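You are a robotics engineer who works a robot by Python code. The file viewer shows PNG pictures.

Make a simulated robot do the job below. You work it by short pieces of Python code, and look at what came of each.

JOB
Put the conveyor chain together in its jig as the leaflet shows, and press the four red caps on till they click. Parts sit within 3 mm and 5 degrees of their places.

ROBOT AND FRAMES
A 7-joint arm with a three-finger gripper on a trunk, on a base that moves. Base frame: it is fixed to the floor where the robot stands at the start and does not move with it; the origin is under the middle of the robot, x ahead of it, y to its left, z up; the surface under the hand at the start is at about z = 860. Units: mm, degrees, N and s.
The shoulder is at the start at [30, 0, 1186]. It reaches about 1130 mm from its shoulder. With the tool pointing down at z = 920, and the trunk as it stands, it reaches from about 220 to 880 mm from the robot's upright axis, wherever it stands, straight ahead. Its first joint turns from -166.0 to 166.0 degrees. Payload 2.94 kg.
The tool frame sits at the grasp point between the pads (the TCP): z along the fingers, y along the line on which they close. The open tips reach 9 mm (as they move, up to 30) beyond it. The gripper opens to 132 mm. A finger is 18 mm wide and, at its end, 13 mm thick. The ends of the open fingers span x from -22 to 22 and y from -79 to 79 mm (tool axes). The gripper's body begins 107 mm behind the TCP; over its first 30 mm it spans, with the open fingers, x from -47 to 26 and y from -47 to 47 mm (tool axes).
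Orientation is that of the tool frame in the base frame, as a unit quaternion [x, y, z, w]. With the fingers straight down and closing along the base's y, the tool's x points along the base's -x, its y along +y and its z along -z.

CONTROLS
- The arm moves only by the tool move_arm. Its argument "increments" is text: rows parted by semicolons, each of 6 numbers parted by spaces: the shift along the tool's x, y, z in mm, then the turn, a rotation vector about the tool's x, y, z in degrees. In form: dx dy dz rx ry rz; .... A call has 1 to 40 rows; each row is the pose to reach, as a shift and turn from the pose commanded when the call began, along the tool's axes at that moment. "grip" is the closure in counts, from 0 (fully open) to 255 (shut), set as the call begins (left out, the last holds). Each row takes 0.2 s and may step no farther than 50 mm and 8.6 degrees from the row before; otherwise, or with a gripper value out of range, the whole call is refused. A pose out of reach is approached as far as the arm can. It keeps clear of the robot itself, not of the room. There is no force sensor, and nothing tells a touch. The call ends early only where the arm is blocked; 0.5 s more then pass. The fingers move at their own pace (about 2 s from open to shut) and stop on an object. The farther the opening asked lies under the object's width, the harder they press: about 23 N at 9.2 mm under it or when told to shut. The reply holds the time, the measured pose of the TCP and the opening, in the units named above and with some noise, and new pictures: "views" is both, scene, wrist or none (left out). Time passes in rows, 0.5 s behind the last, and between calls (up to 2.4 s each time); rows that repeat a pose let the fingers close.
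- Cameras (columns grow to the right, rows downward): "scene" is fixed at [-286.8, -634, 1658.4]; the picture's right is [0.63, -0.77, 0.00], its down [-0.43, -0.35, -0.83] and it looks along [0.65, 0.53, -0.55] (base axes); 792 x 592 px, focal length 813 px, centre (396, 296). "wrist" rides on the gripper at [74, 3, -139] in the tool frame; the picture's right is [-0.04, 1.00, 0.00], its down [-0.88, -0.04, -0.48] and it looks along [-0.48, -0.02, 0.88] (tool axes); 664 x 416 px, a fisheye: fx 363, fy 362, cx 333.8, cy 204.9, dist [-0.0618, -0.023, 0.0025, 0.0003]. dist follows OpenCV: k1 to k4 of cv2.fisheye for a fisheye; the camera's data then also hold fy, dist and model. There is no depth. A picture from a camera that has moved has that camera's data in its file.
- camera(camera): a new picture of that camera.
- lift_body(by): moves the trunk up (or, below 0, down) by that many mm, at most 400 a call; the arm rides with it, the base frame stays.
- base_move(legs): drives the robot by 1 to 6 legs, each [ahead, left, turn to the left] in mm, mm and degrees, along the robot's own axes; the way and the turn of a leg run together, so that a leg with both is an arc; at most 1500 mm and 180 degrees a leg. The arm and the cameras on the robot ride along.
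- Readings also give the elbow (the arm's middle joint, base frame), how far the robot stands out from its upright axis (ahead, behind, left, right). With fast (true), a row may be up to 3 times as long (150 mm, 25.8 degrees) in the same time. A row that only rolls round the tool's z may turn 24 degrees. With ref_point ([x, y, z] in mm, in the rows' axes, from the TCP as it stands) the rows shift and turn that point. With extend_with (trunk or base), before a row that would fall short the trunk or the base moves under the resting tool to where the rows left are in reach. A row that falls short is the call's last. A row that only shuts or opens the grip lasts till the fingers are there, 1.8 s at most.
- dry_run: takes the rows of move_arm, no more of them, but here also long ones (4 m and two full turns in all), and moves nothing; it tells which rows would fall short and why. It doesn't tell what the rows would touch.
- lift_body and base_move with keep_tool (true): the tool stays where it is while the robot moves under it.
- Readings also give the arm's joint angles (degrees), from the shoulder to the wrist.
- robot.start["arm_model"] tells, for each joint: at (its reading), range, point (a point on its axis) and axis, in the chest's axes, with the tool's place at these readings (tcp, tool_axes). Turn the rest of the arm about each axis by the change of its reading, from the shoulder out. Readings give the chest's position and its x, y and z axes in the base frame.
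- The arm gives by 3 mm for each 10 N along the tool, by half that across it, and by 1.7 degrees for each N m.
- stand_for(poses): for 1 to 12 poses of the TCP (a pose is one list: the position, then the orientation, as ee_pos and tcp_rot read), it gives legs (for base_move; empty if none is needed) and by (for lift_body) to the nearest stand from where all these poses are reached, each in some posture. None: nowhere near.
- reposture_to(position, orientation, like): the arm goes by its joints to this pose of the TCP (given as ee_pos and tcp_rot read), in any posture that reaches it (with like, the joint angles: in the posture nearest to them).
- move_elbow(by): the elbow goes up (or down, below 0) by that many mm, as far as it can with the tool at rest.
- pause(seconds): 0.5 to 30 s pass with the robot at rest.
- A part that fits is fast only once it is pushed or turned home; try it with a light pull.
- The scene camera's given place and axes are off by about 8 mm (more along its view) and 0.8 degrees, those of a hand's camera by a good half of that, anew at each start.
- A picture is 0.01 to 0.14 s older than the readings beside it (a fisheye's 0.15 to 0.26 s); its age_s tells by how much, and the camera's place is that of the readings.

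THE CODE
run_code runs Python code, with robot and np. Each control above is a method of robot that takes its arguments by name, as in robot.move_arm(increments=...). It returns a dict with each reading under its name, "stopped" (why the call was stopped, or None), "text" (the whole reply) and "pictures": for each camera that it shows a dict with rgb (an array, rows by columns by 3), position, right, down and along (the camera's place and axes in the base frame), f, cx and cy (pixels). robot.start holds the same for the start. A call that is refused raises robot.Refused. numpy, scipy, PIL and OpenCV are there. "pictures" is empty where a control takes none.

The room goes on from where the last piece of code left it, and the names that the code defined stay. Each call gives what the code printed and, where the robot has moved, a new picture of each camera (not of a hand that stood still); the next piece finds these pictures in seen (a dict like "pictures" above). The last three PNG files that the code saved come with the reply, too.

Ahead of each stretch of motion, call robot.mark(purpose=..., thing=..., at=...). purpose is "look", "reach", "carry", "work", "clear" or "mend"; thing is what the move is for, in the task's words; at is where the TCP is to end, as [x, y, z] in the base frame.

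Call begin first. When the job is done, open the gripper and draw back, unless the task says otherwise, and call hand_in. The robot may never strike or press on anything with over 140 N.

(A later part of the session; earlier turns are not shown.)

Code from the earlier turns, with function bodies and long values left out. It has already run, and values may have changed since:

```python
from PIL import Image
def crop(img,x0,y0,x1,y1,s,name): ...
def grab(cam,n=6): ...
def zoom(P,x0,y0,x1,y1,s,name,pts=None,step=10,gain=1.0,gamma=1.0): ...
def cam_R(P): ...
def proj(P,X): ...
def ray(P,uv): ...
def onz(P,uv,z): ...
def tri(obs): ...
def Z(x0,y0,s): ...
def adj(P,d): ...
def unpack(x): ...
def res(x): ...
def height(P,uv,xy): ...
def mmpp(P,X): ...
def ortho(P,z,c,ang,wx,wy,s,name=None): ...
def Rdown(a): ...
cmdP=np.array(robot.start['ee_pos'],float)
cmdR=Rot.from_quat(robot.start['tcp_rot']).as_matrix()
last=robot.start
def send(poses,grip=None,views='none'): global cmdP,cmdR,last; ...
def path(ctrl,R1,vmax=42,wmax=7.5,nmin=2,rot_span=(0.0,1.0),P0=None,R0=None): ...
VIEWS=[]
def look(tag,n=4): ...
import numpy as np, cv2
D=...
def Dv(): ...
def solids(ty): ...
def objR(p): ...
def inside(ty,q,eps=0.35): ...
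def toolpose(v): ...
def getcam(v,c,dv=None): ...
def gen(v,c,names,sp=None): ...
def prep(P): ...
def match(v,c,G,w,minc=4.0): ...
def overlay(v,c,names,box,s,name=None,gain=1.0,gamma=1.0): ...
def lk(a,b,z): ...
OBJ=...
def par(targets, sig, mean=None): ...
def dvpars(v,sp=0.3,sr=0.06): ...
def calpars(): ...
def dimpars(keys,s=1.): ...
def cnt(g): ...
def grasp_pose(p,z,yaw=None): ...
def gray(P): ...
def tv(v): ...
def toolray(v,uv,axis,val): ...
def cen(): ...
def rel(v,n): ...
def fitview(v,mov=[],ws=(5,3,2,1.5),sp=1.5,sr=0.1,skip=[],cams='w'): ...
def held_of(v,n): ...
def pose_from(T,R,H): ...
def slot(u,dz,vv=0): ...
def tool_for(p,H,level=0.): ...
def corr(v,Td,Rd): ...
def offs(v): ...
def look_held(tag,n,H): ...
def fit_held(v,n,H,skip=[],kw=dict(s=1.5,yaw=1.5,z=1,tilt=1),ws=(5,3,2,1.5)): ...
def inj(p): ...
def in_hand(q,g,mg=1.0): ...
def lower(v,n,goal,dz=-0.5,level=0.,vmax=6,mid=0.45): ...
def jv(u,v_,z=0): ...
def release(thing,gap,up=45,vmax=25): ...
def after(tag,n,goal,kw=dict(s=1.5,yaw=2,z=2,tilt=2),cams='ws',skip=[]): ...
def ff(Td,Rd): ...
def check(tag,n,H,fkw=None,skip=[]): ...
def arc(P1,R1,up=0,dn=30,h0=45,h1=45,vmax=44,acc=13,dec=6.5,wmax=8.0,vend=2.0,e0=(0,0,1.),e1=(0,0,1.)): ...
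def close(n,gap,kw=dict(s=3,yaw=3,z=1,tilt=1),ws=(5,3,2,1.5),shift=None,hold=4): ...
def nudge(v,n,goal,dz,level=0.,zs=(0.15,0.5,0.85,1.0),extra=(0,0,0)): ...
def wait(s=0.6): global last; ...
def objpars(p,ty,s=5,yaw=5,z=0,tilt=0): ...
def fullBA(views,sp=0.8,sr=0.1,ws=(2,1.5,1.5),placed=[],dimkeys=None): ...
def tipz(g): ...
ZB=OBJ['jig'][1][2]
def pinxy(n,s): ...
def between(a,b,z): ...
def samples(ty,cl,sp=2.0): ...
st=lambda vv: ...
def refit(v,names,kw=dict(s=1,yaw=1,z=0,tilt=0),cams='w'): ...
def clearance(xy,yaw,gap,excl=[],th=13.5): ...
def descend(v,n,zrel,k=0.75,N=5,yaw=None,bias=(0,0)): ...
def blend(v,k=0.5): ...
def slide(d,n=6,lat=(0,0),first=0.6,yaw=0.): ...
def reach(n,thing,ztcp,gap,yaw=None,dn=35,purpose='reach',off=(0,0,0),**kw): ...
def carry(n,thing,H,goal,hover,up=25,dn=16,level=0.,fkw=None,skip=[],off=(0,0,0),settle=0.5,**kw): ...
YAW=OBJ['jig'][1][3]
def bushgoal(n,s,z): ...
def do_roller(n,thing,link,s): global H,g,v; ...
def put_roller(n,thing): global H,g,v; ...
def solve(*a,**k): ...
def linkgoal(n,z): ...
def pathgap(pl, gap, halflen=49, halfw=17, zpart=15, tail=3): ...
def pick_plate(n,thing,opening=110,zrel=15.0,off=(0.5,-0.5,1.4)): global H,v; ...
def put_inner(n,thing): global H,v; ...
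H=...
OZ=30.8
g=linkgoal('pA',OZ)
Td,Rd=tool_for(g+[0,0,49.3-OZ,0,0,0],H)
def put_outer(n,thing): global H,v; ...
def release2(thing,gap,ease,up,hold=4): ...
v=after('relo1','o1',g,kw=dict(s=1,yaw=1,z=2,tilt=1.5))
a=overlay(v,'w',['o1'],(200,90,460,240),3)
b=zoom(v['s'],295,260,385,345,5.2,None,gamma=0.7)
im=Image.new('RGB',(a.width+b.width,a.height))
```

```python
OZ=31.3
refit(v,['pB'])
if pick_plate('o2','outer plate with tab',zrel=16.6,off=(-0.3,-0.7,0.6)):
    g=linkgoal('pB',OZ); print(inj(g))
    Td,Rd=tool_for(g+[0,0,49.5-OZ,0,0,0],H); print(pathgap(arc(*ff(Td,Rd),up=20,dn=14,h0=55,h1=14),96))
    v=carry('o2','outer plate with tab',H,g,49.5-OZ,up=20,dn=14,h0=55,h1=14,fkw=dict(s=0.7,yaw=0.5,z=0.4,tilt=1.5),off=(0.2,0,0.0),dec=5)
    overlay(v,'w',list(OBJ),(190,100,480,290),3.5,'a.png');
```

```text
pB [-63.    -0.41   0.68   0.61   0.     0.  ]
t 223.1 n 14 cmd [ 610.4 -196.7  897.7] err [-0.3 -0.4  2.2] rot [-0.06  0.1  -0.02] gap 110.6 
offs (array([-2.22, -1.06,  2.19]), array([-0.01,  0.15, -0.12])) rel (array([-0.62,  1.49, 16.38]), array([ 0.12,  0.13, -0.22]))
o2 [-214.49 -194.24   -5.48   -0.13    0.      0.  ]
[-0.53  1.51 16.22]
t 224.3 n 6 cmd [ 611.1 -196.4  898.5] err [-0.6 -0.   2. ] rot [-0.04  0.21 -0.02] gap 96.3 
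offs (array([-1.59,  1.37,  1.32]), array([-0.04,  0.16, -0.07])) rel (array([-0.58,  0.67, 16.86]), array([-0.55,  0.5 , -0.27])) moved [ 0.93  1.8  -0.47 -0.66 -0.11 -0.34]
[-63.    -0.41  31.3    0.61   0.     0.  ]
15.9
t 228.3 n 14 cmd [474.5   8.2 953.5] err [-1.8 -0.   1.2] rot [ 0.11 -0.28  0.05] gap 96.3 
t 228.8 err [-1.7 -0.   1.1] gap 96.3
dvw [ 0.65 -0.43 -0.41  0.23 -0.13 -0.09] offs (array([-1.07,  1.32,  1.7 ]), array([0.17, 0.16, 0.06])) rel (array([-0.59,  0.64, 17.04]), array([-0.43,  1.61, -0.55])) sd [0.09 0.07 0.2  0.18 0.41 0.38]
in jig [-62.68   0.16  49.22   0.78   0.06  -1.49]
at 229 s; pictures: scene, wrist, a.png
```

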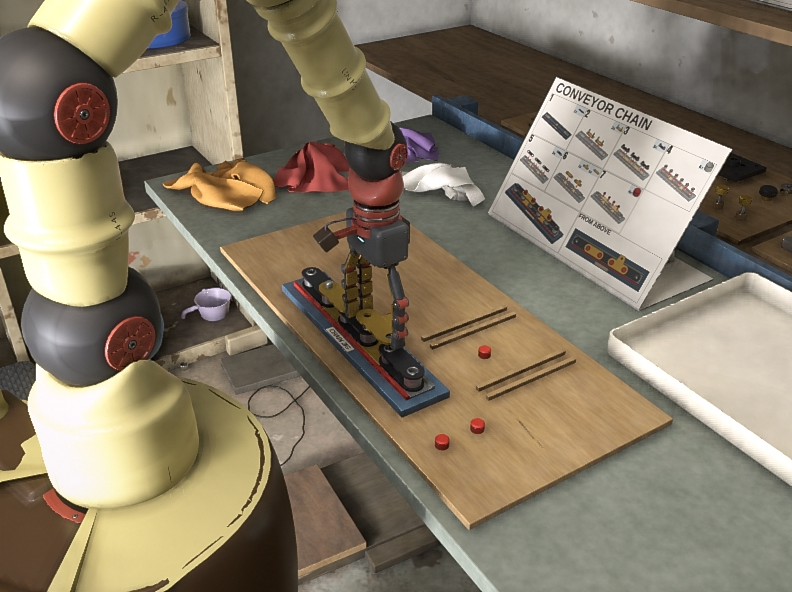

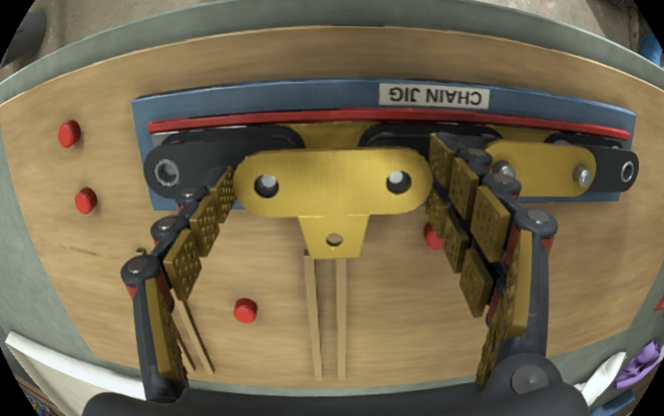

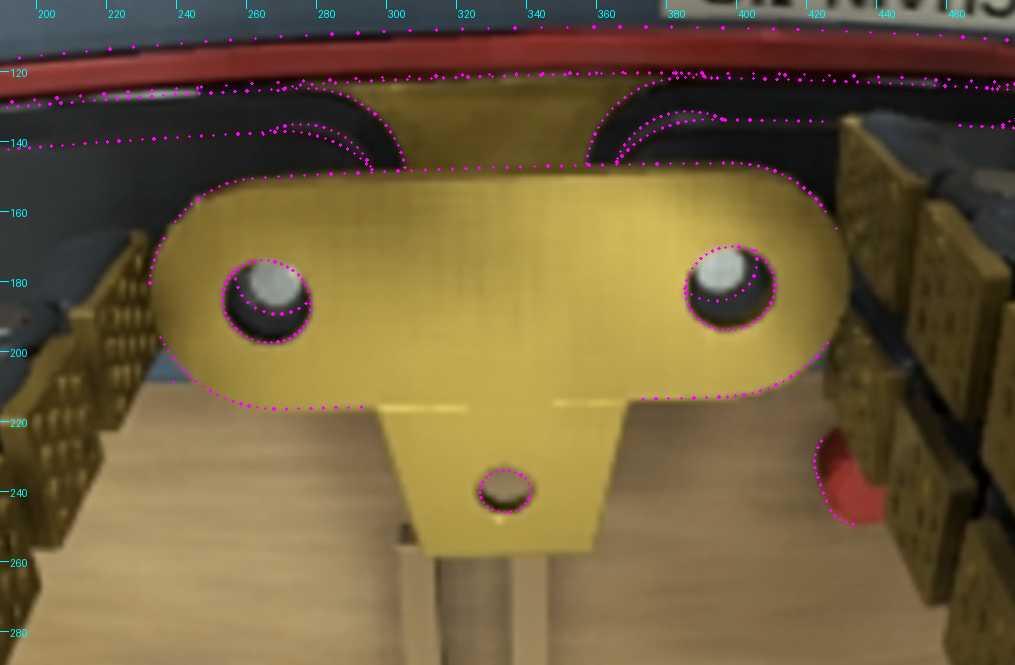

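```python
K=dict(s=0.5,yaw=0.4,z=0.7,tilt=1)
H=nudge(v,'o2',g,40.3-OZ,zs=(0.03,0.15,0.4,0.7,0.93,1.0),extra=blend(v,0.5)); v=check('ono2','o2',H,K)
q=inj(v['objs']['o2'][1]); e=inj(g)-q
if q[2]<42.2:
    zt=30.6+21.0-rel(v,'o2')[0][2]; slide(q[2]-zt+0.5,3,lat=0.5*e[:2]); v=check('ino2','o2',H,K); print('aimed',zt)
    if inj(v['objs']['o2'][1])[2]<37.5:
        release('outer plate with tab',110,up=30)
        v=after('relo2','o2',g,kw=dict(s=1,yaw=1,z=2,tilt=1.5))
a=overlay(v,'w',['o2'],(200,90,460,260),3); b=zoom(v['s'],335,295,425,385,5.6,None,gamma=0.7)
im=Image.new('RGB',(a.width+b.width,a.height)); im.paste(a,(0,0)); im.paste(b,(a.width,0)); im.save('a.png')
```

```text
t 230.3 n 6 cmd [474.6   7.9 944.6] err [-1.3  0.1  0.5] rot [-0.22 -0.13  0.1 ] gap 96.3 
dvw [ 1.5   2.32 -0.76  0.15 -0.16 -0.11] offs (array([-0.64,  1.23,  1.52]), array([-0.2 ,  0.15,  0.17])) rel (array([-0.58,  0.64, 16.94]), array([-0.44,  1.57, -0.49])) sd [0.09 0.07 0.19 0.18 0.37 0.37]
in jig [-62.99  -0.54  40.23   0.73  -0.39  -1.66]
t 231.2 n 3 cmd [474.6   7.9 938.5] err [-0.6  0.7  2.2] rot [-0.32  0.01  0.21] gap 96.3 
dvw [ 1.56  1.43 -0.41  0.23 -0.15  0.  ] offs (array([-1.  ,  1.17,  2.41]), array([-0.17,  0.17,  0.18])) rel (array([-0.57,  0.66, 16.83]), array([-0.49,  1.24, -0.43])) sd [0.1  0.08 0.19 0.2  0.38 0.37]
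in jig [-63.13  -0.14  35.15   0.68  -0.31  -1.3 ]
aimed 34.66
t 232.9 n 3 cmd [474.6   7.9 968.5] err [-1.9 -0.1  1.6] rot [-0.32  0.01  0.1 ] gap 109.5 
offs (array([-2.23,  1.38,  1.17]), array([-0.25,  0.18,  0.22])) o2 [-62.97  -0.19  31.8    0.75  -0.3    0.33] sd [0.09 0.07 0.19 0.2  0.38 0.47]
at 233 s; pictures: scene, wrist, a.png
```

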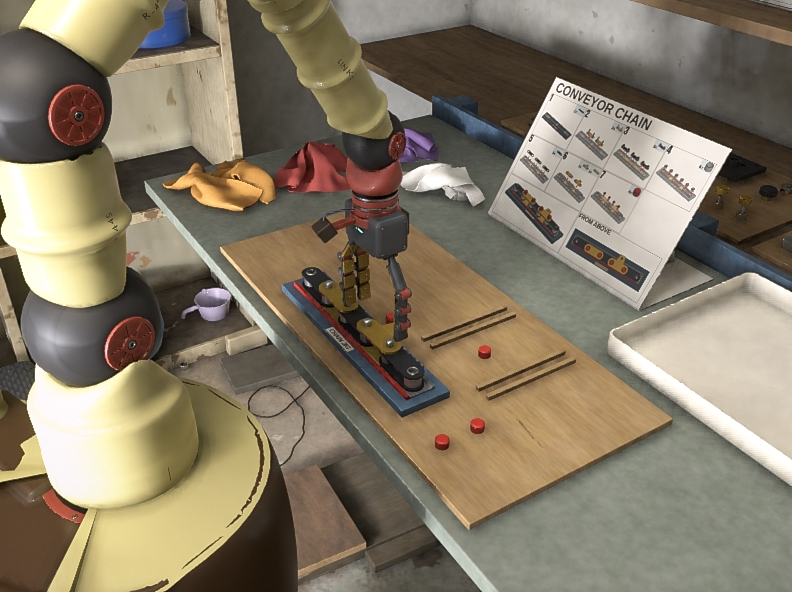

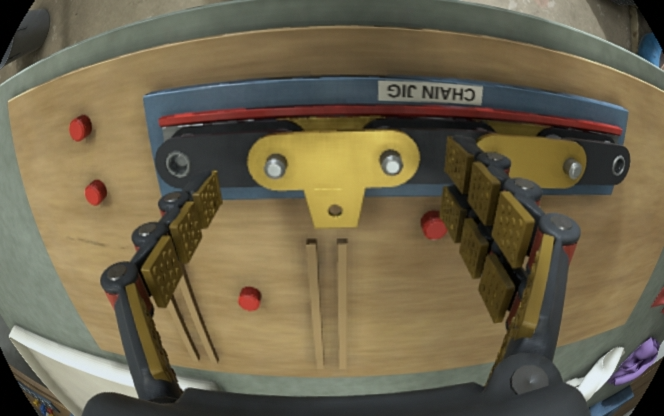

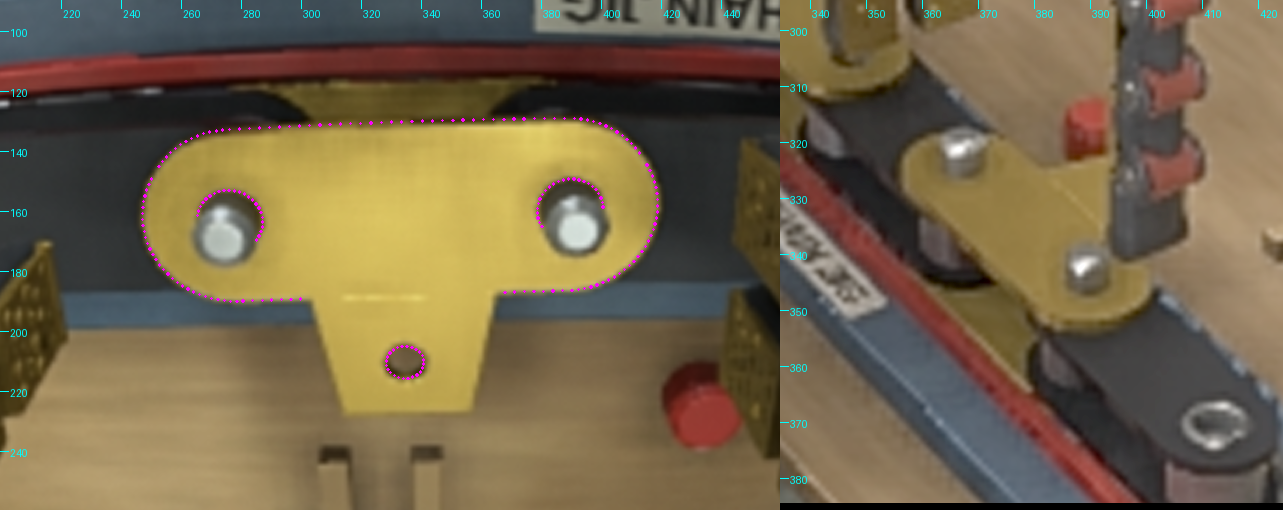

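```python
CZ=29.0
def reach_cap(n,thing,gap,**kw):
    global v
    kw.setdefault('h0',12); kw.setdefault('h1',25)
    v=reach(n,thing,ZB+CZ,gap,yaw=YAW,dn=kw.pop('dn',24),off=kw.pop('off',(-0.3,-0.5,0.5)),**kw)
    refit(v,[n],kw=dict(s=2)); r_=rel(v,n)[0]; print(r_); return r_
Td,Rd=grasp_pose(OBJ['c1'][1],ZB+CZ,YAW); pl=arc(*ff(Td,Rd),dn=50,h0=8,h1=15); print(pathgap(pl,100),len(pl))
for P_,R_ in pl: print(np.round((P_-OBJ['jig'][1][:3])@objR(OBJ['jig'][1])-[0,0,13.2+26],0),end='')
```

```text
16.2 9
[-59.  -6.  56.][-45. -19.  57.][-24. -38.  54.][ -2. -59.  49.][ 13. -72.  37.][ 13. -72.  17.][ 13. -72.   2.][ 13. -72.  -8.][ 13. -72. -12.]
at 233 s; pictures: none, as the robot has not moved
```

```python
r_=reach_cap('c1','first red cap',38,dn=50,h0=8,h1=15)
CK=dict(s=2,z=0.3,tilt=0.3)
if np.abs(r_[:2]).max()<5 and 26.5<r_[2]<32:
    v,H=close('c1',6,shift=(0.6*r_[0],0.6*(r_[1]-0.3),float(np.clip(r_[2]-CZ-0.4,-2,2))),hold=6,kw=CK,ws=(3,2,1.5))
a=overlay(VIEWS[-2],'w',['c1'],(270,120,390,230),5); b=overlay(v,'w',['c1'],(270,120,390,230),5)
im=Image.new('RGB',(a.width+b.width,a.height)); im.paste(a,(0,0)); im.paste(b,(a.width,0)); im.save('a.png')
```

```text
t 235.1 n 9 cmd [566.9  58.4 902.4] err [0.1 0.2 0.1] rot [-0.25 -0.33  0.17] gap 36.8 
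offs (array([-0.82,  0.9 ,  2.53]), array([-0.23, -0.01,  0.17])) rel (array([ 0.21, -0.5 , 29.23]), array([-71.36,  -0.09,  -0.38]))
c1 [ 13.16 -70.58 -13.24 -71.19   0.     0.  ]
[ 0.37 -0.28 29.18]
t 237.1 n 6 cmd [566.5  58.1 902.6] err [0.2 0.1 0.2] rot [-0.34 -0.2   0.05] gap 18.7 
offs (array([0.06, 0.43, 1.03]), array([-0.26,  0.06,  0.17])) rel (array([ 0.03,  0.5 , 27.95]), array([-71.36,  -0.02,  -0.42])) moved [ 1.1  -0.15 -0.    0.   -0.01 -0.  ]
at 237 s; pictures: scene, wrist, a.png
```

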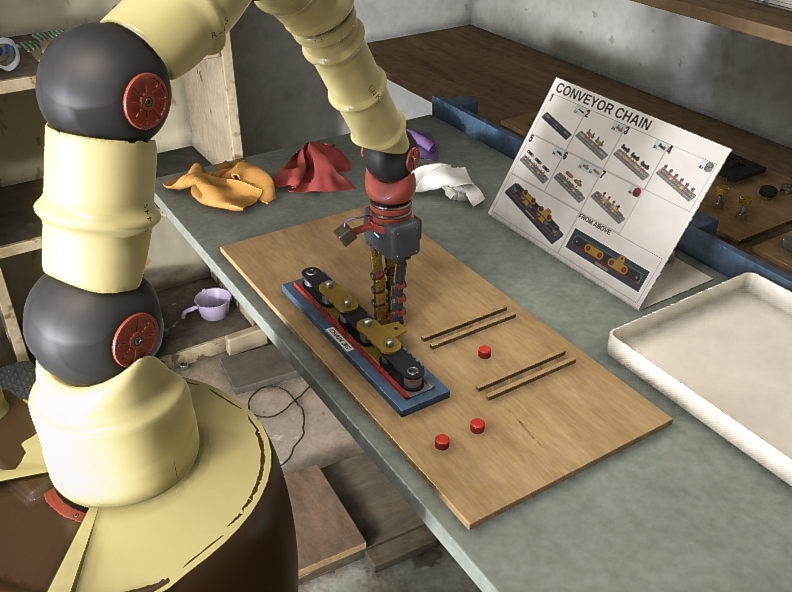

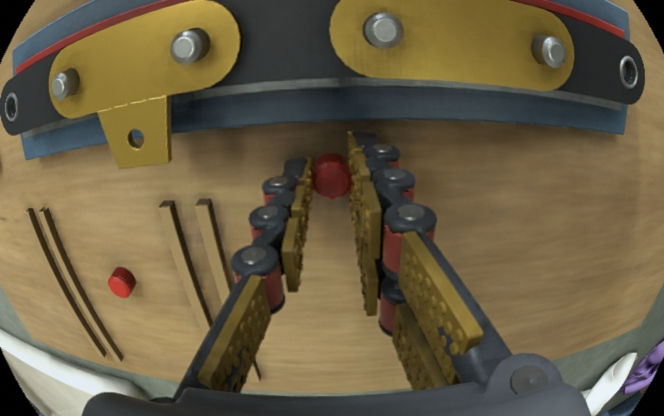

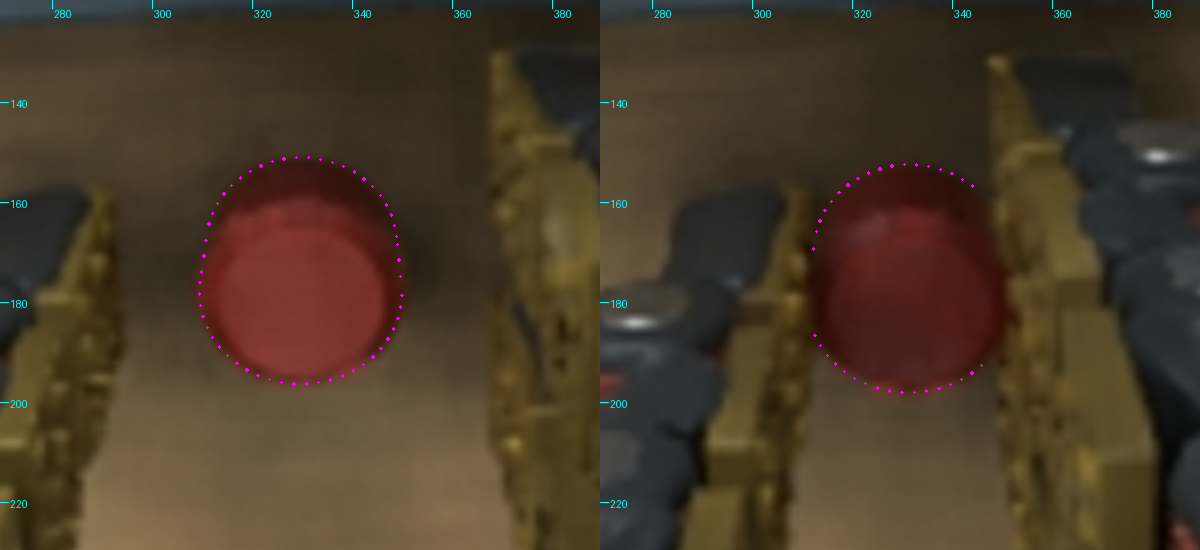

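```python
refit(VIEWS[-2],['pA','pB','o1','o2'])
CAPZ=35.5
def capgoal(link,pl_,s):
    a=pinxy(link,s); b=pinxy(pl_,s); print('pin vs hole',np.round(a-b,2)); return np.r_[0.6*a+0.4*b,ZB+D['jh']+CAPZ,0,0,0]
g=capgoal('pA','o1',1); print(inj(g))
CK2=dict(s=0.6,z=0.2,tilt=0.3)
Td,Rd=tool_for(g+[0,0,49.5-CAPZ,0,0,0],H); pl=arc(*ff(Td,Rd),up=52,dn=8,h0=26,h1=10); print(pathgap(pl,19,halflen=10))
v=carry('c1','first red cap',H,g,49.5-CAPZ,up=52,dn=8,h0=26,h1=10,fkw=CK2,off=(0.3,0,0.0),dec=5)
overlay(v,'w',list(OBJ),(180,100,440,240),4,'a.png');
```

```text
pA [64.08 -0.4   0.84 -0.65  0.    0.  ]
pB [-62.71  -0.28   0.68   0.74   0.     0.  ]
o1 [64.05 -0.56 31.47 -0.59 -0.25 -0.31]
o2 [-62.37  -0.02  31.8    1.04  -0.3    0.33]
pin vs hole [-0.11  0.07]
[ 95.82  -0.81  35.5  -71.19   0.     0.  ]
14.3
t 239.6 n 11 cmd [526.7 158.4 964.6] err [-0.4  0.3  0.4] rot [ 0.17  0.06 -0.11] gap 18.7 
t 240.1 err [-0.2  0.7 -0.1] gap 18.7
dvw [-0.75  0.96  0.55  0.2  -0.05 -0.13] offs (array([-0.21,  0.01,  1.22]), array([ 0.07,  0.13, -0.01])) rel (array([-0.14,  0.57, 27.93]), array([-71.36,  -0.04,  -0.42])) sd [0.12 0.14 0.19 0.3  0.3 ]
in jig [ 95.19  -1.54  48.95 -71.2    0.33   0.09]
at 240 s; pictures: scene, wrist, a.png
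```

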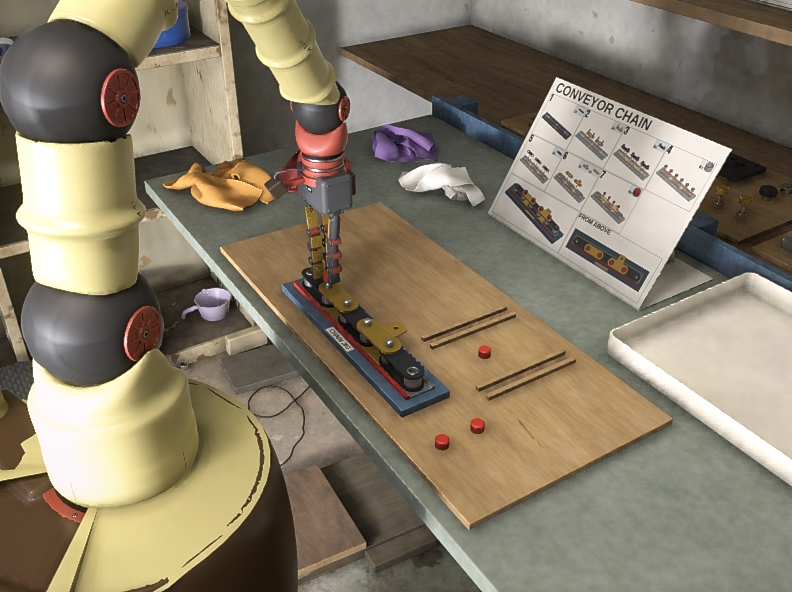

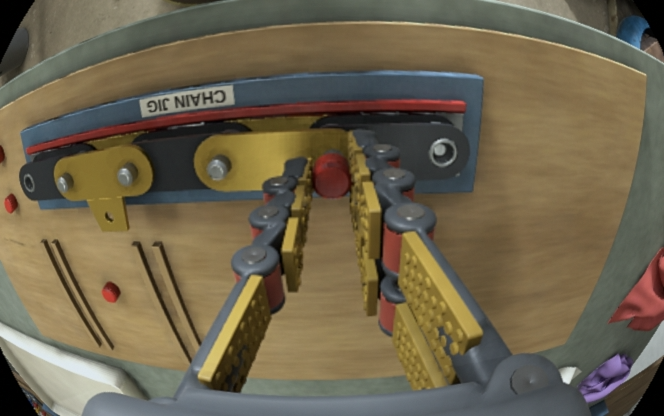

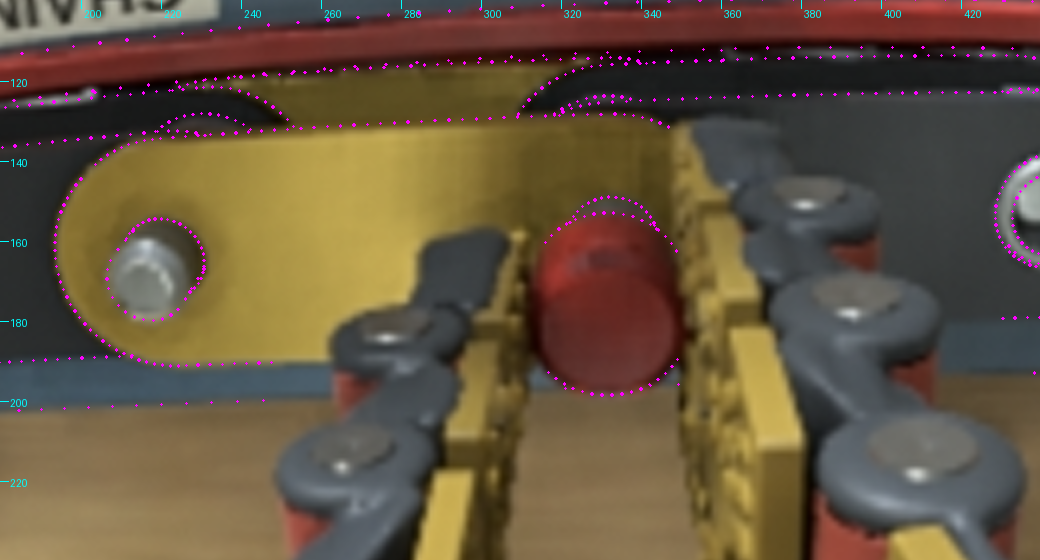

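```python
CK3=dict(s=0.25,z=1.0,tilt=0.5)
H=nudge(v,'c1',g,40.0-CAPZ,zs=(0.03,0.15,0.4,0.7,0.93,1.0),extra=blend(v,0.5)); v=check('onc1','c1',H,CK3)
```

```text
t 241.6 n 6 cmd [526.2 158.7 955.6] err [-1.  -1.4  1.5] rot [ 0.09  0.24 -0.12] gap 18.7 
dvw [ 0.61  0.88  0.47  0.1  -0.15 -0.05] offs (array([-0.38,  0.45,  2.21]), array([-0.  ,  0.31, -0.01])) rel (array([-0.09,  0.6 , 27.74]), array([-71.36,  -0.09,  -0.42])) sd [0.19 0.14 0.48 0.49 0.49]
in jig [ 95.73  -0.69  41.17 -71.2    0.35   0.12]
at 242 s; pictures: scene, wrist
```

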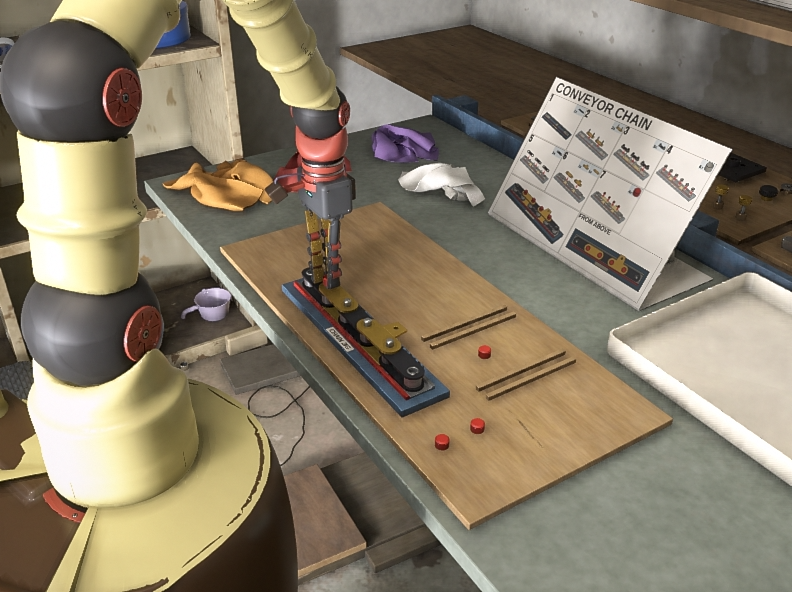

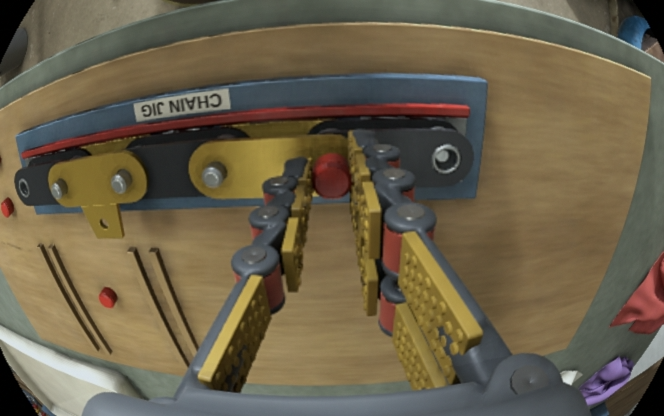

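```python
robot.mark(purpose='work',thing='first red cap',at=[float(a) for a in cmdP+[0,0,2-5.7]])
Pfree=cmdP.copy()
slide(11,5); v=check('prc1','c1',H,dict(s=0.2,z=2.5,tilt=0.5))
def capview(v,n,box_s):
    a=overlay(v,'w',[n],(270,120,390,230),4,gamma=0.8); b=zoom(grab('scene',6),*box_s,8,None,gamma=0.75)
    im=Image.new('RGB',(a.width+b.width,max(a.height,b.height))); im.paste(a,(0,0)); im.paste(b,(a.width,0)); im.save('a.png')
capview(v,'c1',(298,255,368,310))
```

```text
t 242.7 n 5 cmd [526.2 158.7 944.6] err [-1.4 -1.2  8.2] rot [-0.04  0.15 -0.12] gap 18.7 
dvw [ 0.46  1.23 -0.19  0.13 -0.12 -0.02] offs (array([-0.19,  0.55,  7.95]), array([-0.02,  0.32, -0.01])) rel (array([-0.1 ,  0.56, 27.72]), array([-71.36,  -0.07,  -0.42])) sd [0.17 0.13 0.45 0.48 0.49]
in jig [ 95.85  -0.84  35.93 -71.2    0.33   0.13]
at 243 s; pictures: scene, wrist, a.png
```

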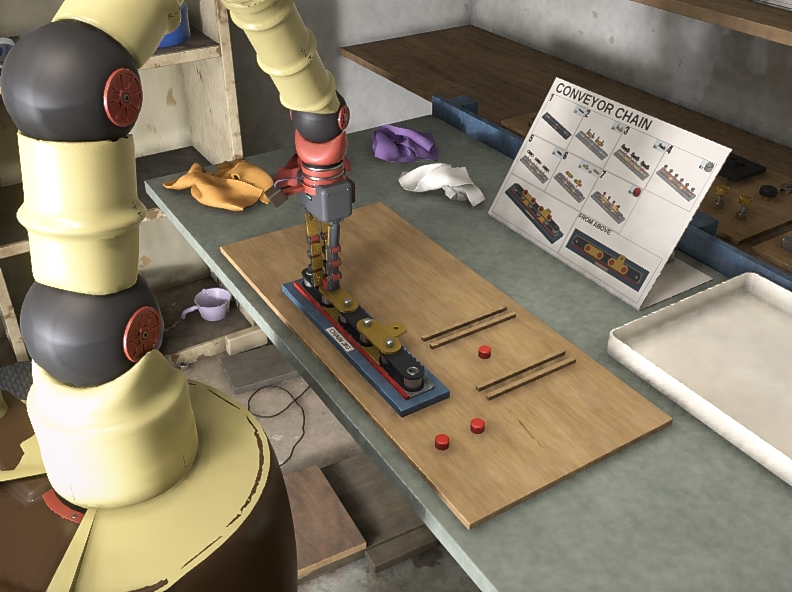

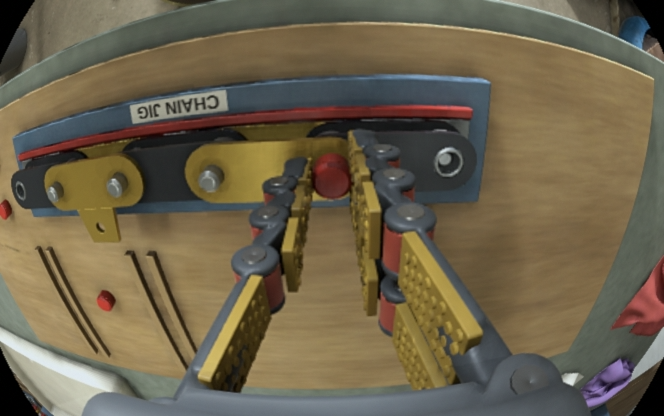

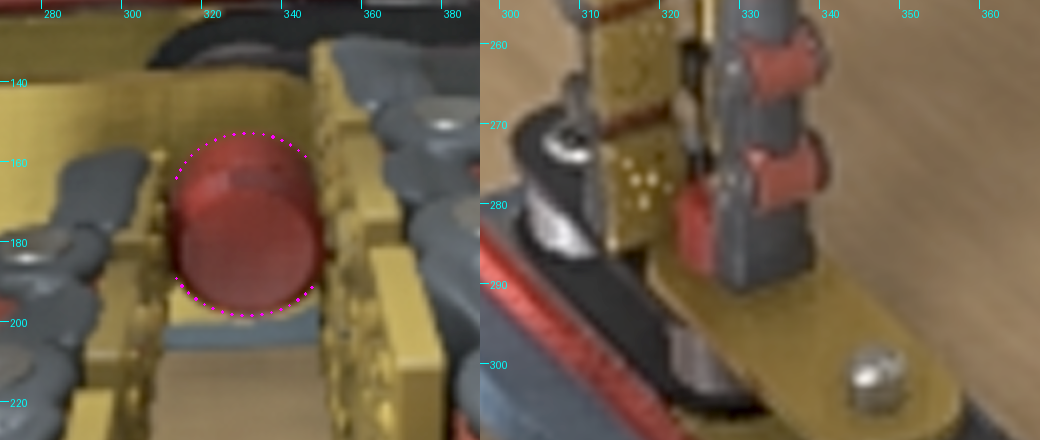

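```python
slide(3,3); v=check('prc1b','c1',H,dict(s=0.2,z=2.5,tilt=0.5)); vpr=v
print(tv(v)[0]-tv(VIEWS[-2])[0])
```

```text
t 243.4 n 3 cmd [526.2 158.7 941.6] err [-1.2 -1.1 11.1] rot [-0.25  0.3  -0.12] gap 18.7 
dvw [ 0.49  1.01  0.59  0.13 -0.15 -0.05] offs (array([ 0.14,  0.47, 10.01]), array([-0.1 ,  0.39,  0.01])) rel (array([-0.1 ,  0.52, 27.64]), array([-71.36,  -0.08,  -0.46])) sd [0.17 0.13 0.45 0.48 0.49]
in jig [ 95.79  -1.16  35.07 -71.18   0.3    0.19]
[ 0.33093895 -0.08288785 -0.93797614]
at 243 s; pictures: scene, wrist
```

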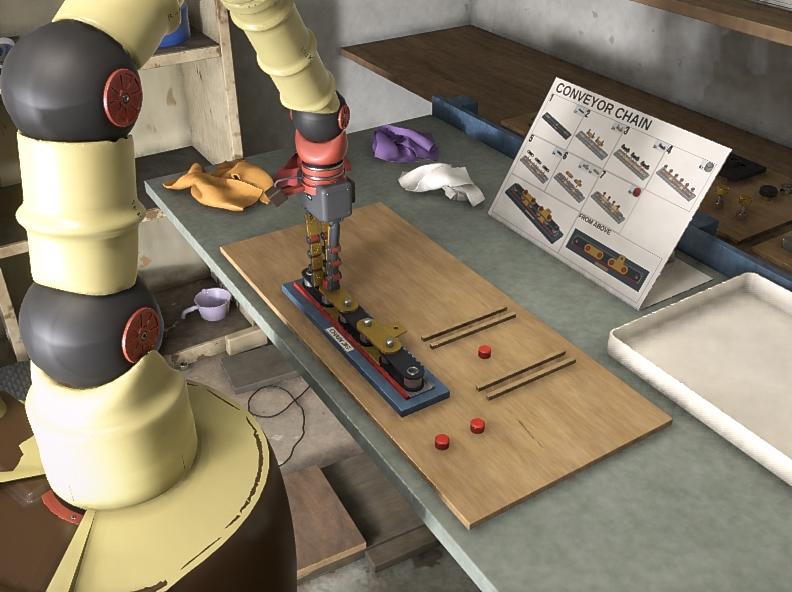

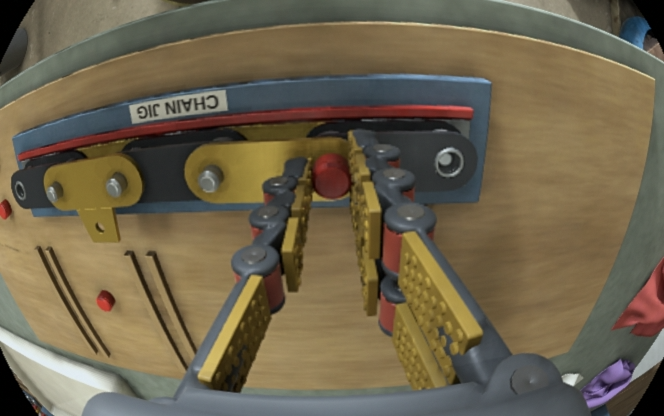

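```python
def pshift(A,B,c,h=18):
    a=gray(A)[c[1]-h:c[1]+h,c[0]-h:c[0]+h]; b=gray(B)[c[1]-h:c[1]+h,c[0]-h:c[0]+h]
    W=np.eye(2,3,dtype=np.float32); cc,W=cv2.findTransformECC(a,b,W,cv2.MOTION_TRANSLATION,(3,60,1e-6),None,1); return np.round(W[:,2],2)
print([pshift(VIEWS[-2]['w'],v['w'],c) for c in[(449,162),(210,179),(117,186),(105,300),(480,85)]])
zt=tv(v)[0][2]-1.6
slide(-(zt+4.5-cmdP[2]),5); v=check('pull1','c1',H,dict(s=0.2,z=2.5,tilt=0.5))
def probe(v,names):
    for n in names:
        q=OBJ[n][1].copy(); vv=dict(v); vv['objs']=dict(v['objs']); vv['objs'][n]=(OBJ[n][0],q)
        solve([(vv,'w',[n])],objpars(q,OBJ[n][0],s=0.5,yaw=0.5,z=3,tilt=3),ws=(4,3,2,1.5)); R_=objR(q)
        print(n,'ends z',[round(float((q[:3]+R_@[s*31.75,0,0])[2]-ZB-D['jh']),2) for s in(-1,1)])
probe(vpr,['o1','i1']); probe(v,['o1','i1'])
s1=grab('scene',6)
a=zoom(vpr['s'],295,255,375,325,8,None,gamma=0.75); b=zoom(s1,295,255,375,325,8,None,gamma=0.75)
im=Image.new('RGB',(a.width+b.width,a.height)); im.paste(a,(0,0)); im.paste(b,(a.width,0)); im.save('a.png')
```

```text
[array([0.59, 0.27], dtype=float32), array([-0.38,  0.14], dtype=float32), array([-0.8 ,  0.03], dtype=float32), array([-0.41,  0.06], dtype=float32), array([ 0.69, -0.14], dtype=float32)]
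t 244.5 n 5 cmd [526.2 158.7 954.5] err [-1.2 -1.1 -1.6] rot [-0.14  0.28 -0.12] gap 18.7 
dvw [ 0.42  0.97  0.87  0.1  -0.14 -0.05] offs (array([ 0.14,  0.5 , -2.87]), array([-0.05,  0.38,  0.02])) rel (array([-0.09,  0.54, 27.54]), array([-71.36,  -0.08,  -0.45])) sd [0.17 0.13 0.45 0.49 0.49]
in jig [ 95.86  -1.14  35.2  -71.17   0.34   0.18]
o1 ends z [31.98, 32.04]
i1 ends z [24.84, 25.0]
o1 ends z [31.91, 32.17]
i1 ends z [24.99, 24.88]
at 245 s; pictures: scene, wrist, a.png
```

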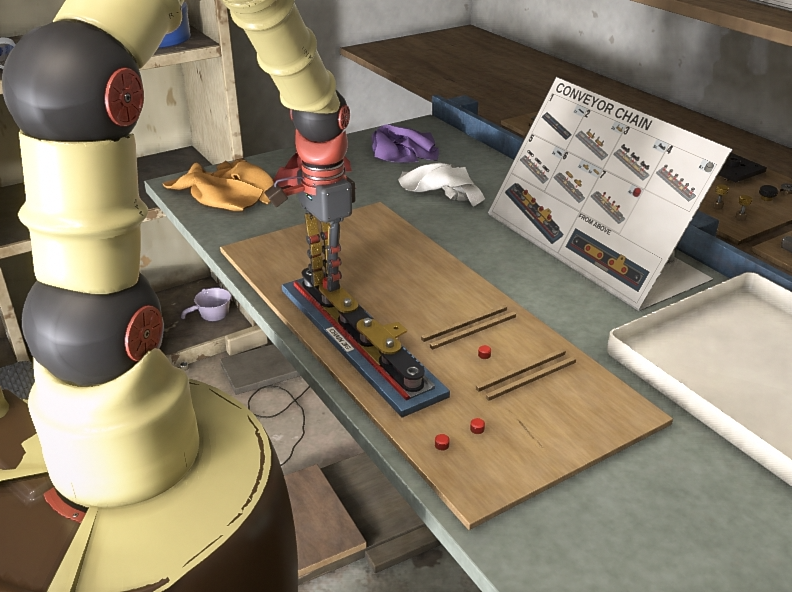

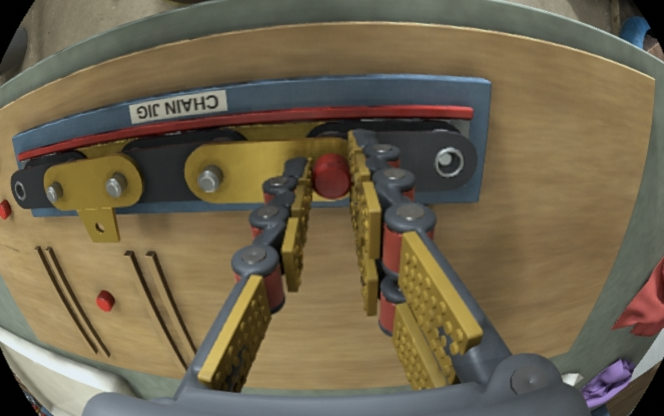

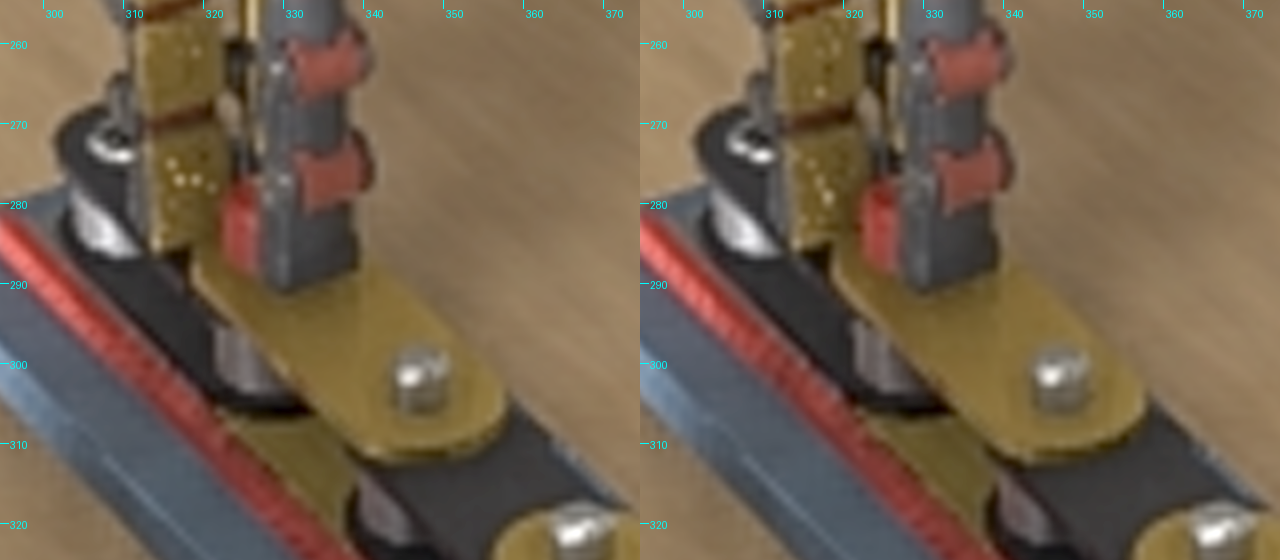

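```python
release('first red cap',38,up=22)
g1=g.copy(); v=after('relc1','c1',g,kw=dict(s=0.5,z=2,tilt=1))
refit(v,['pA','o1'])
capview(v,'c1',(298,255,368,310))
```

```text
t 246.4 n 3 cmd [526.2 158.7 976.5] err [-1.1 -0.4  0.4] rot [ 0.15 -0.11  0.11] gap 36.9 
offs (array([-1.28,  0.14,  0.15]), array([ 0.24, -0.03,  0.06])) c1 [ 95.94  -0.57  36.01 -71.19  -0.15   0.15] sd [0.18 0.12 0.44 0.74 0.88]
pA [64.43 -0.34  0.84 -0.95  0.    0.  ]
o1 [64.27 -0.54 31.47 -1.12 -0.25 -0.31]
at 246 s; pictures: scene, wrist, a.png
```

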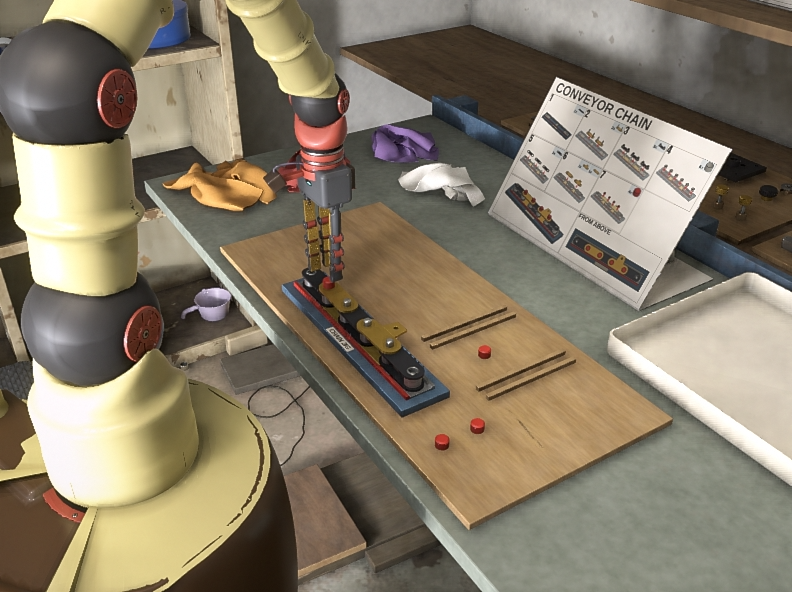

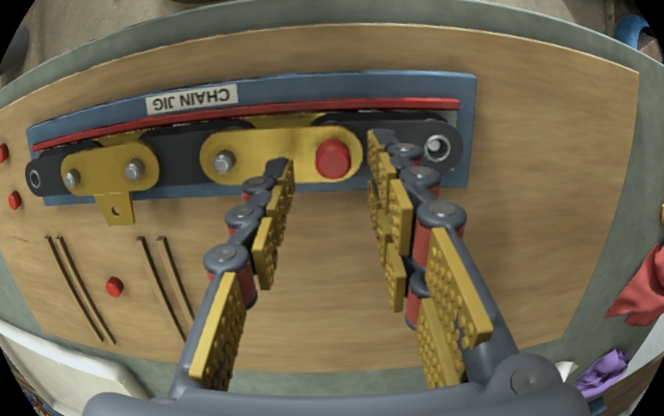

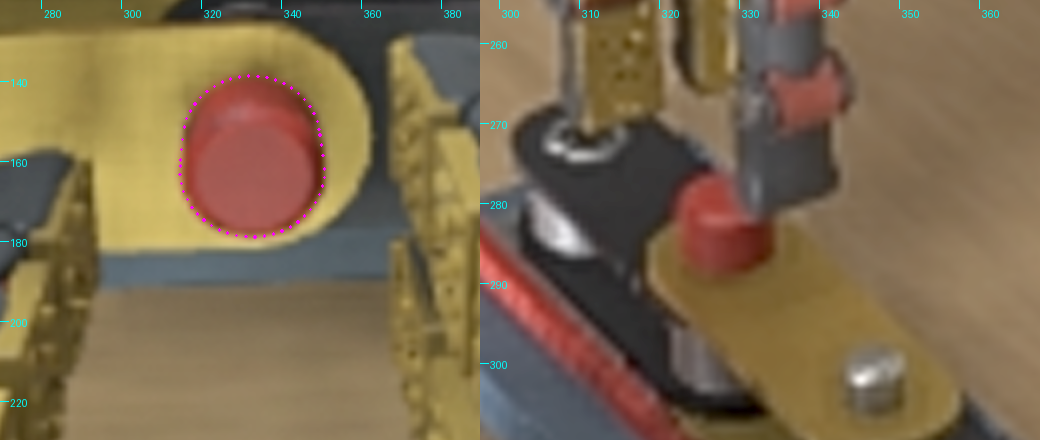

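```python
def do_cap(n,thing,link,pl_,s,rkw={},ckw={}):
    global v,H,g
    r_=reach_cap(n,thing,None,**rkw)
    if not(np.abs(r_[:2]).max()<5 and 26.5<r_[2]<32): print('OFF TARGET'); return False
    v,H=close(n,6,shift=(0.6*r_[0],0.6*(r_[1]-0.3),float(np.clip(r_[2]-CZ-0.4,-2,2))),hold=6,kw=CK,ws=(3,2,1.5))
    if not 17<last['finger_gap']<21: print('BAD GRIP'); return False
    g=capgoal(link,pl_,s); print(inj(g))
    k=dict(up=25,dn=10,h0=58,h1=14); k.update(ckw)
    Td,Rd=tool_for(g+[0,0,49.5-CAPZ,0,0,0],H); pg=pathgap(arc(*ff(Td,Rd),**k),19,halflen=10); print('path gap',pg)
    if pg is not None and pg<7: print('PATH TOO LOW'); return False
    v=carry(n,thing,H,g,49.5-CAPZ,fkw=CK2,off=(0.2,0,0.0),dec=5,**k)
    if last['finger_gap']<16: return False
    H=nudge(v,n,g,40.0-CAPZ,zs=(0.03,0.15,0.4,0.7,0.93,1.0),extra=blend(v,0.5)); v=check('on'+n,n,H,CK3)
    return inj(v['objs'][n][1])[2]<42.3
def press_cap(n,thing):
    global v,vpr
    q=inj(v['objs'][n][1])
    robot.mark(purpose='work',thing=thing,at=[float(a) for a in tv(v)[0]-[0,0,q[2]-CAPZ]])
    slide(q[2]-35.3+8.6,7); v=check('pr'+n,n,H,dict(s=0.2,z=2.5,tilt=0.5)); vpr=v
    if inj(v['objs'][n][1])[2]>37: print('NOT HOME'); return False
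    zt=tv(v)[0][2]-1.6
    slide(-(zt+4.0-cmdP[2]),4); v=check('pull'+n,n,H,dict(s=0.2,z=2.5,tilt=0.5))
    rise=tv(v)[0][2]-tv(vpr)[0][2]; print('hand rose',round(rise,2)); return rise<1.0
ok=do_cap('c2','second red cap','pA','o1',-1,rkw=dict(h0=15,h1=35))
print(ok)
```

```text
t 249.5 n 12 cmd [ 588.5 -111.1  902.4] err [-1.3 -1.7  1.4] rot [-0.09 -0.13  0.05] gap 36.9 
offs (array([-1.42,  0.07,  2.29]), array([-0.03, -0.12,  0.26])) rel (array([-0.08,  0.36, 28.99]), array([-71.45,  -0.12,  -0.15]))
c2 [-141.1  -145.93  -13.24  -71.19    0.      0.  ]
[ 0.02  0.36 28.74]
t 251.5 n 6 cmd [ 588.5 -111.1  903. ] err [0.3 0.8 2.2] rot [-0.21 -0.11  0.05] gap 18.8 
offs (array([-0.76,  0.55,  2.34]), array([-0.  , -0.07,  0.14])) rel (array([-0.06,  0.42, 29.7 ]), array([-71.33,  -0.07,  -0.16])) moved [ 0.79  1.12 -0.01  0.    0.02 -0.01]
pin vs hole [-0.06  0.18]
[ 32.62   0.14  35.5  -71.19   0.     0.  ]
path gap 17.1
t 255.2 n 14 cmd [505.4  99.  966.3] err [-0.8  0.7  4.1] rot [-0.21 -0.11 -0.09] gap 18.8 
t 255.7 err [-0.9  0.7  4.1] gap 18.8
dvw [-0.29 -0.15  1.07  0.1  -0.17 -0.09] offs (array([-0.46,  2.37,  2.49]), array([-0.15,  0.21,  0.02])) rel (array([-0.11,  0.56, 29.67]), array([-71.33,  -0.1 ,  -0.16])) sd [0.12 0.15 0.19 0.3  0.3 ]
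in jig [ 34.13   0.46  50.23 -71.17  -0.12   0.3 ]
t 257.1 n 6 cmd [505.1  98.  956.1] err [-0.6  0.6  3.2] rot [-0.19 -0.02  0.05] gap 18.8 
dvw [-0.14  0.12  0.54  0.23 -0.18 -0.05] offs (array([-0.17,  0.83,  4.59]), array([-0.13,  0.03,  0.07])) rel (array([-0.03,  0.53, 29.26]), array([-71.33,  -0.17,  -0.16])) sd [0.2  0.14 0.46 0.49 0.49]
in jig [ 31.93  -0.44  42.51 -71.14   0.23  -0.07]
False
at 257 s; pictures: scene, wrist
```

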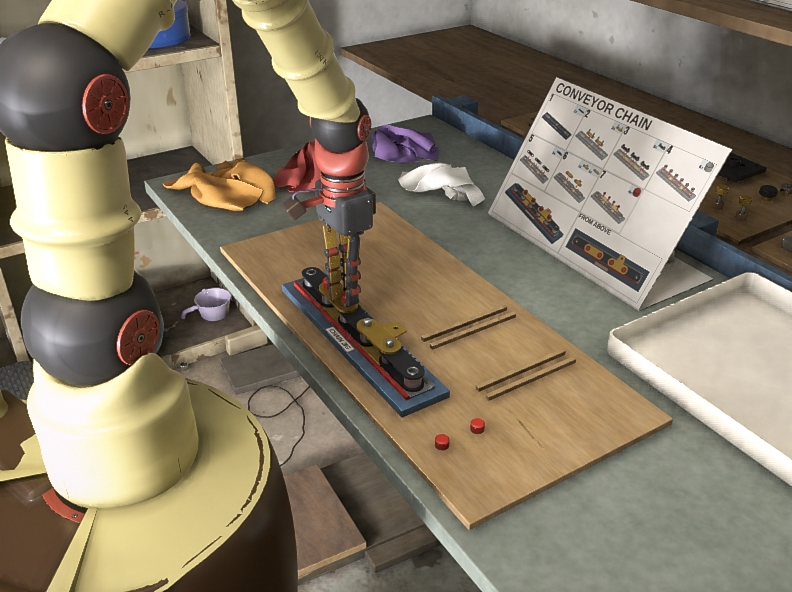

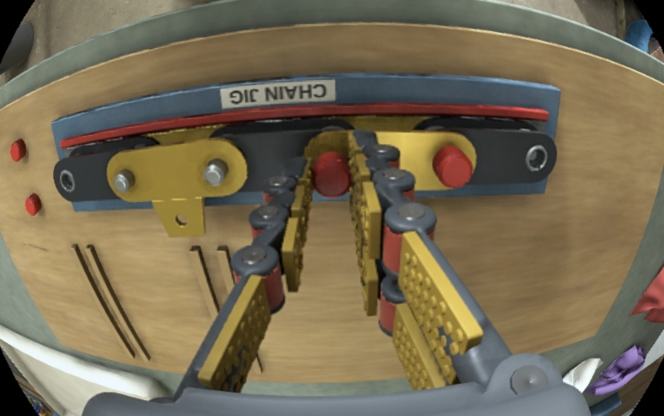

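```python
def press_cap(n,thing,free=2.0):
    global v,vpr
    q=inj(v['objs'][n][1]); e=inj(g)-q
    robot.mark(purpose='work',thing=thing,at=[float(a) for a in tv(v)[0]-[0,0,q[2]-CAPZ]])
    slide(q[2]-35.3+8.6,7,lat=0.6*e[:2]); v=check('pr'+n,n,H,dict(s=0.2,z=2.5,tilt=0.5)); vpr=v
    if inj(v['objs'][n][1])[2]>37: print('NOT HOME'); return False
    zt=tv(v)[0][2]-free
    slide(-(zt+4.0-cmdP[2]),4); v=check('pull'+n,n,H,dict(s=0.2,z=2.5,tilt=0.5))
    rise=tv(v)[0][2]-tv(vpr)[0][2]; print('hand rose',round(rise,2)); return rise<1.0
ok=press_cap('c2','second red cap',free=2.6); print(ok)
capview(v,'c2',(315,275,385,330))
```

```text
t 258.6 n 7 cmd [504.9  98.5 940.3] err [-0.9  0.5 11. ] rot [-0.17  0.09  0.05] gap 18.8 
dvw [ 1.37  1.23 -0.88  0.12 -0.17 -0.08] offs (array([ 0.13,  1.4 , 11.22]), array([-0.18,  0.12,  0.08])) rel (array([-0.08,  0.43, 27.67]), array([-71.33,  -0.14,  -0.26])) sd [0.17 0.13 0.45 0.48 0.49]
in jig [ 32.84  -0.2   34.91 -71.13   0.26  -0.04]
t 259.7 n 4 cmd [504.9  98.5 952.9] err [-1.4  0.1 -1.3] rot [-0.3   0.   -0.06] gap 18.8 
dvw [ 1.38  0.81  1.23  0.18 -0.13 -0.07] offs (array([ 0.25,  1.3 , -2.46]), array([-0.25,  0.15,  0.06])) rel (array([-0.11,  0.53, 26.71]), array([-71.33,  -0.13,  -0.22])) sd [0.18 0.14 0.44 0.48 0.5 ]
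in jig [ 32.85  -0.37  34.8  -71.15   0.15   0.  ]
hand rose -1.06
True
at 260 s; pictures: scene, wrist, a.png
```

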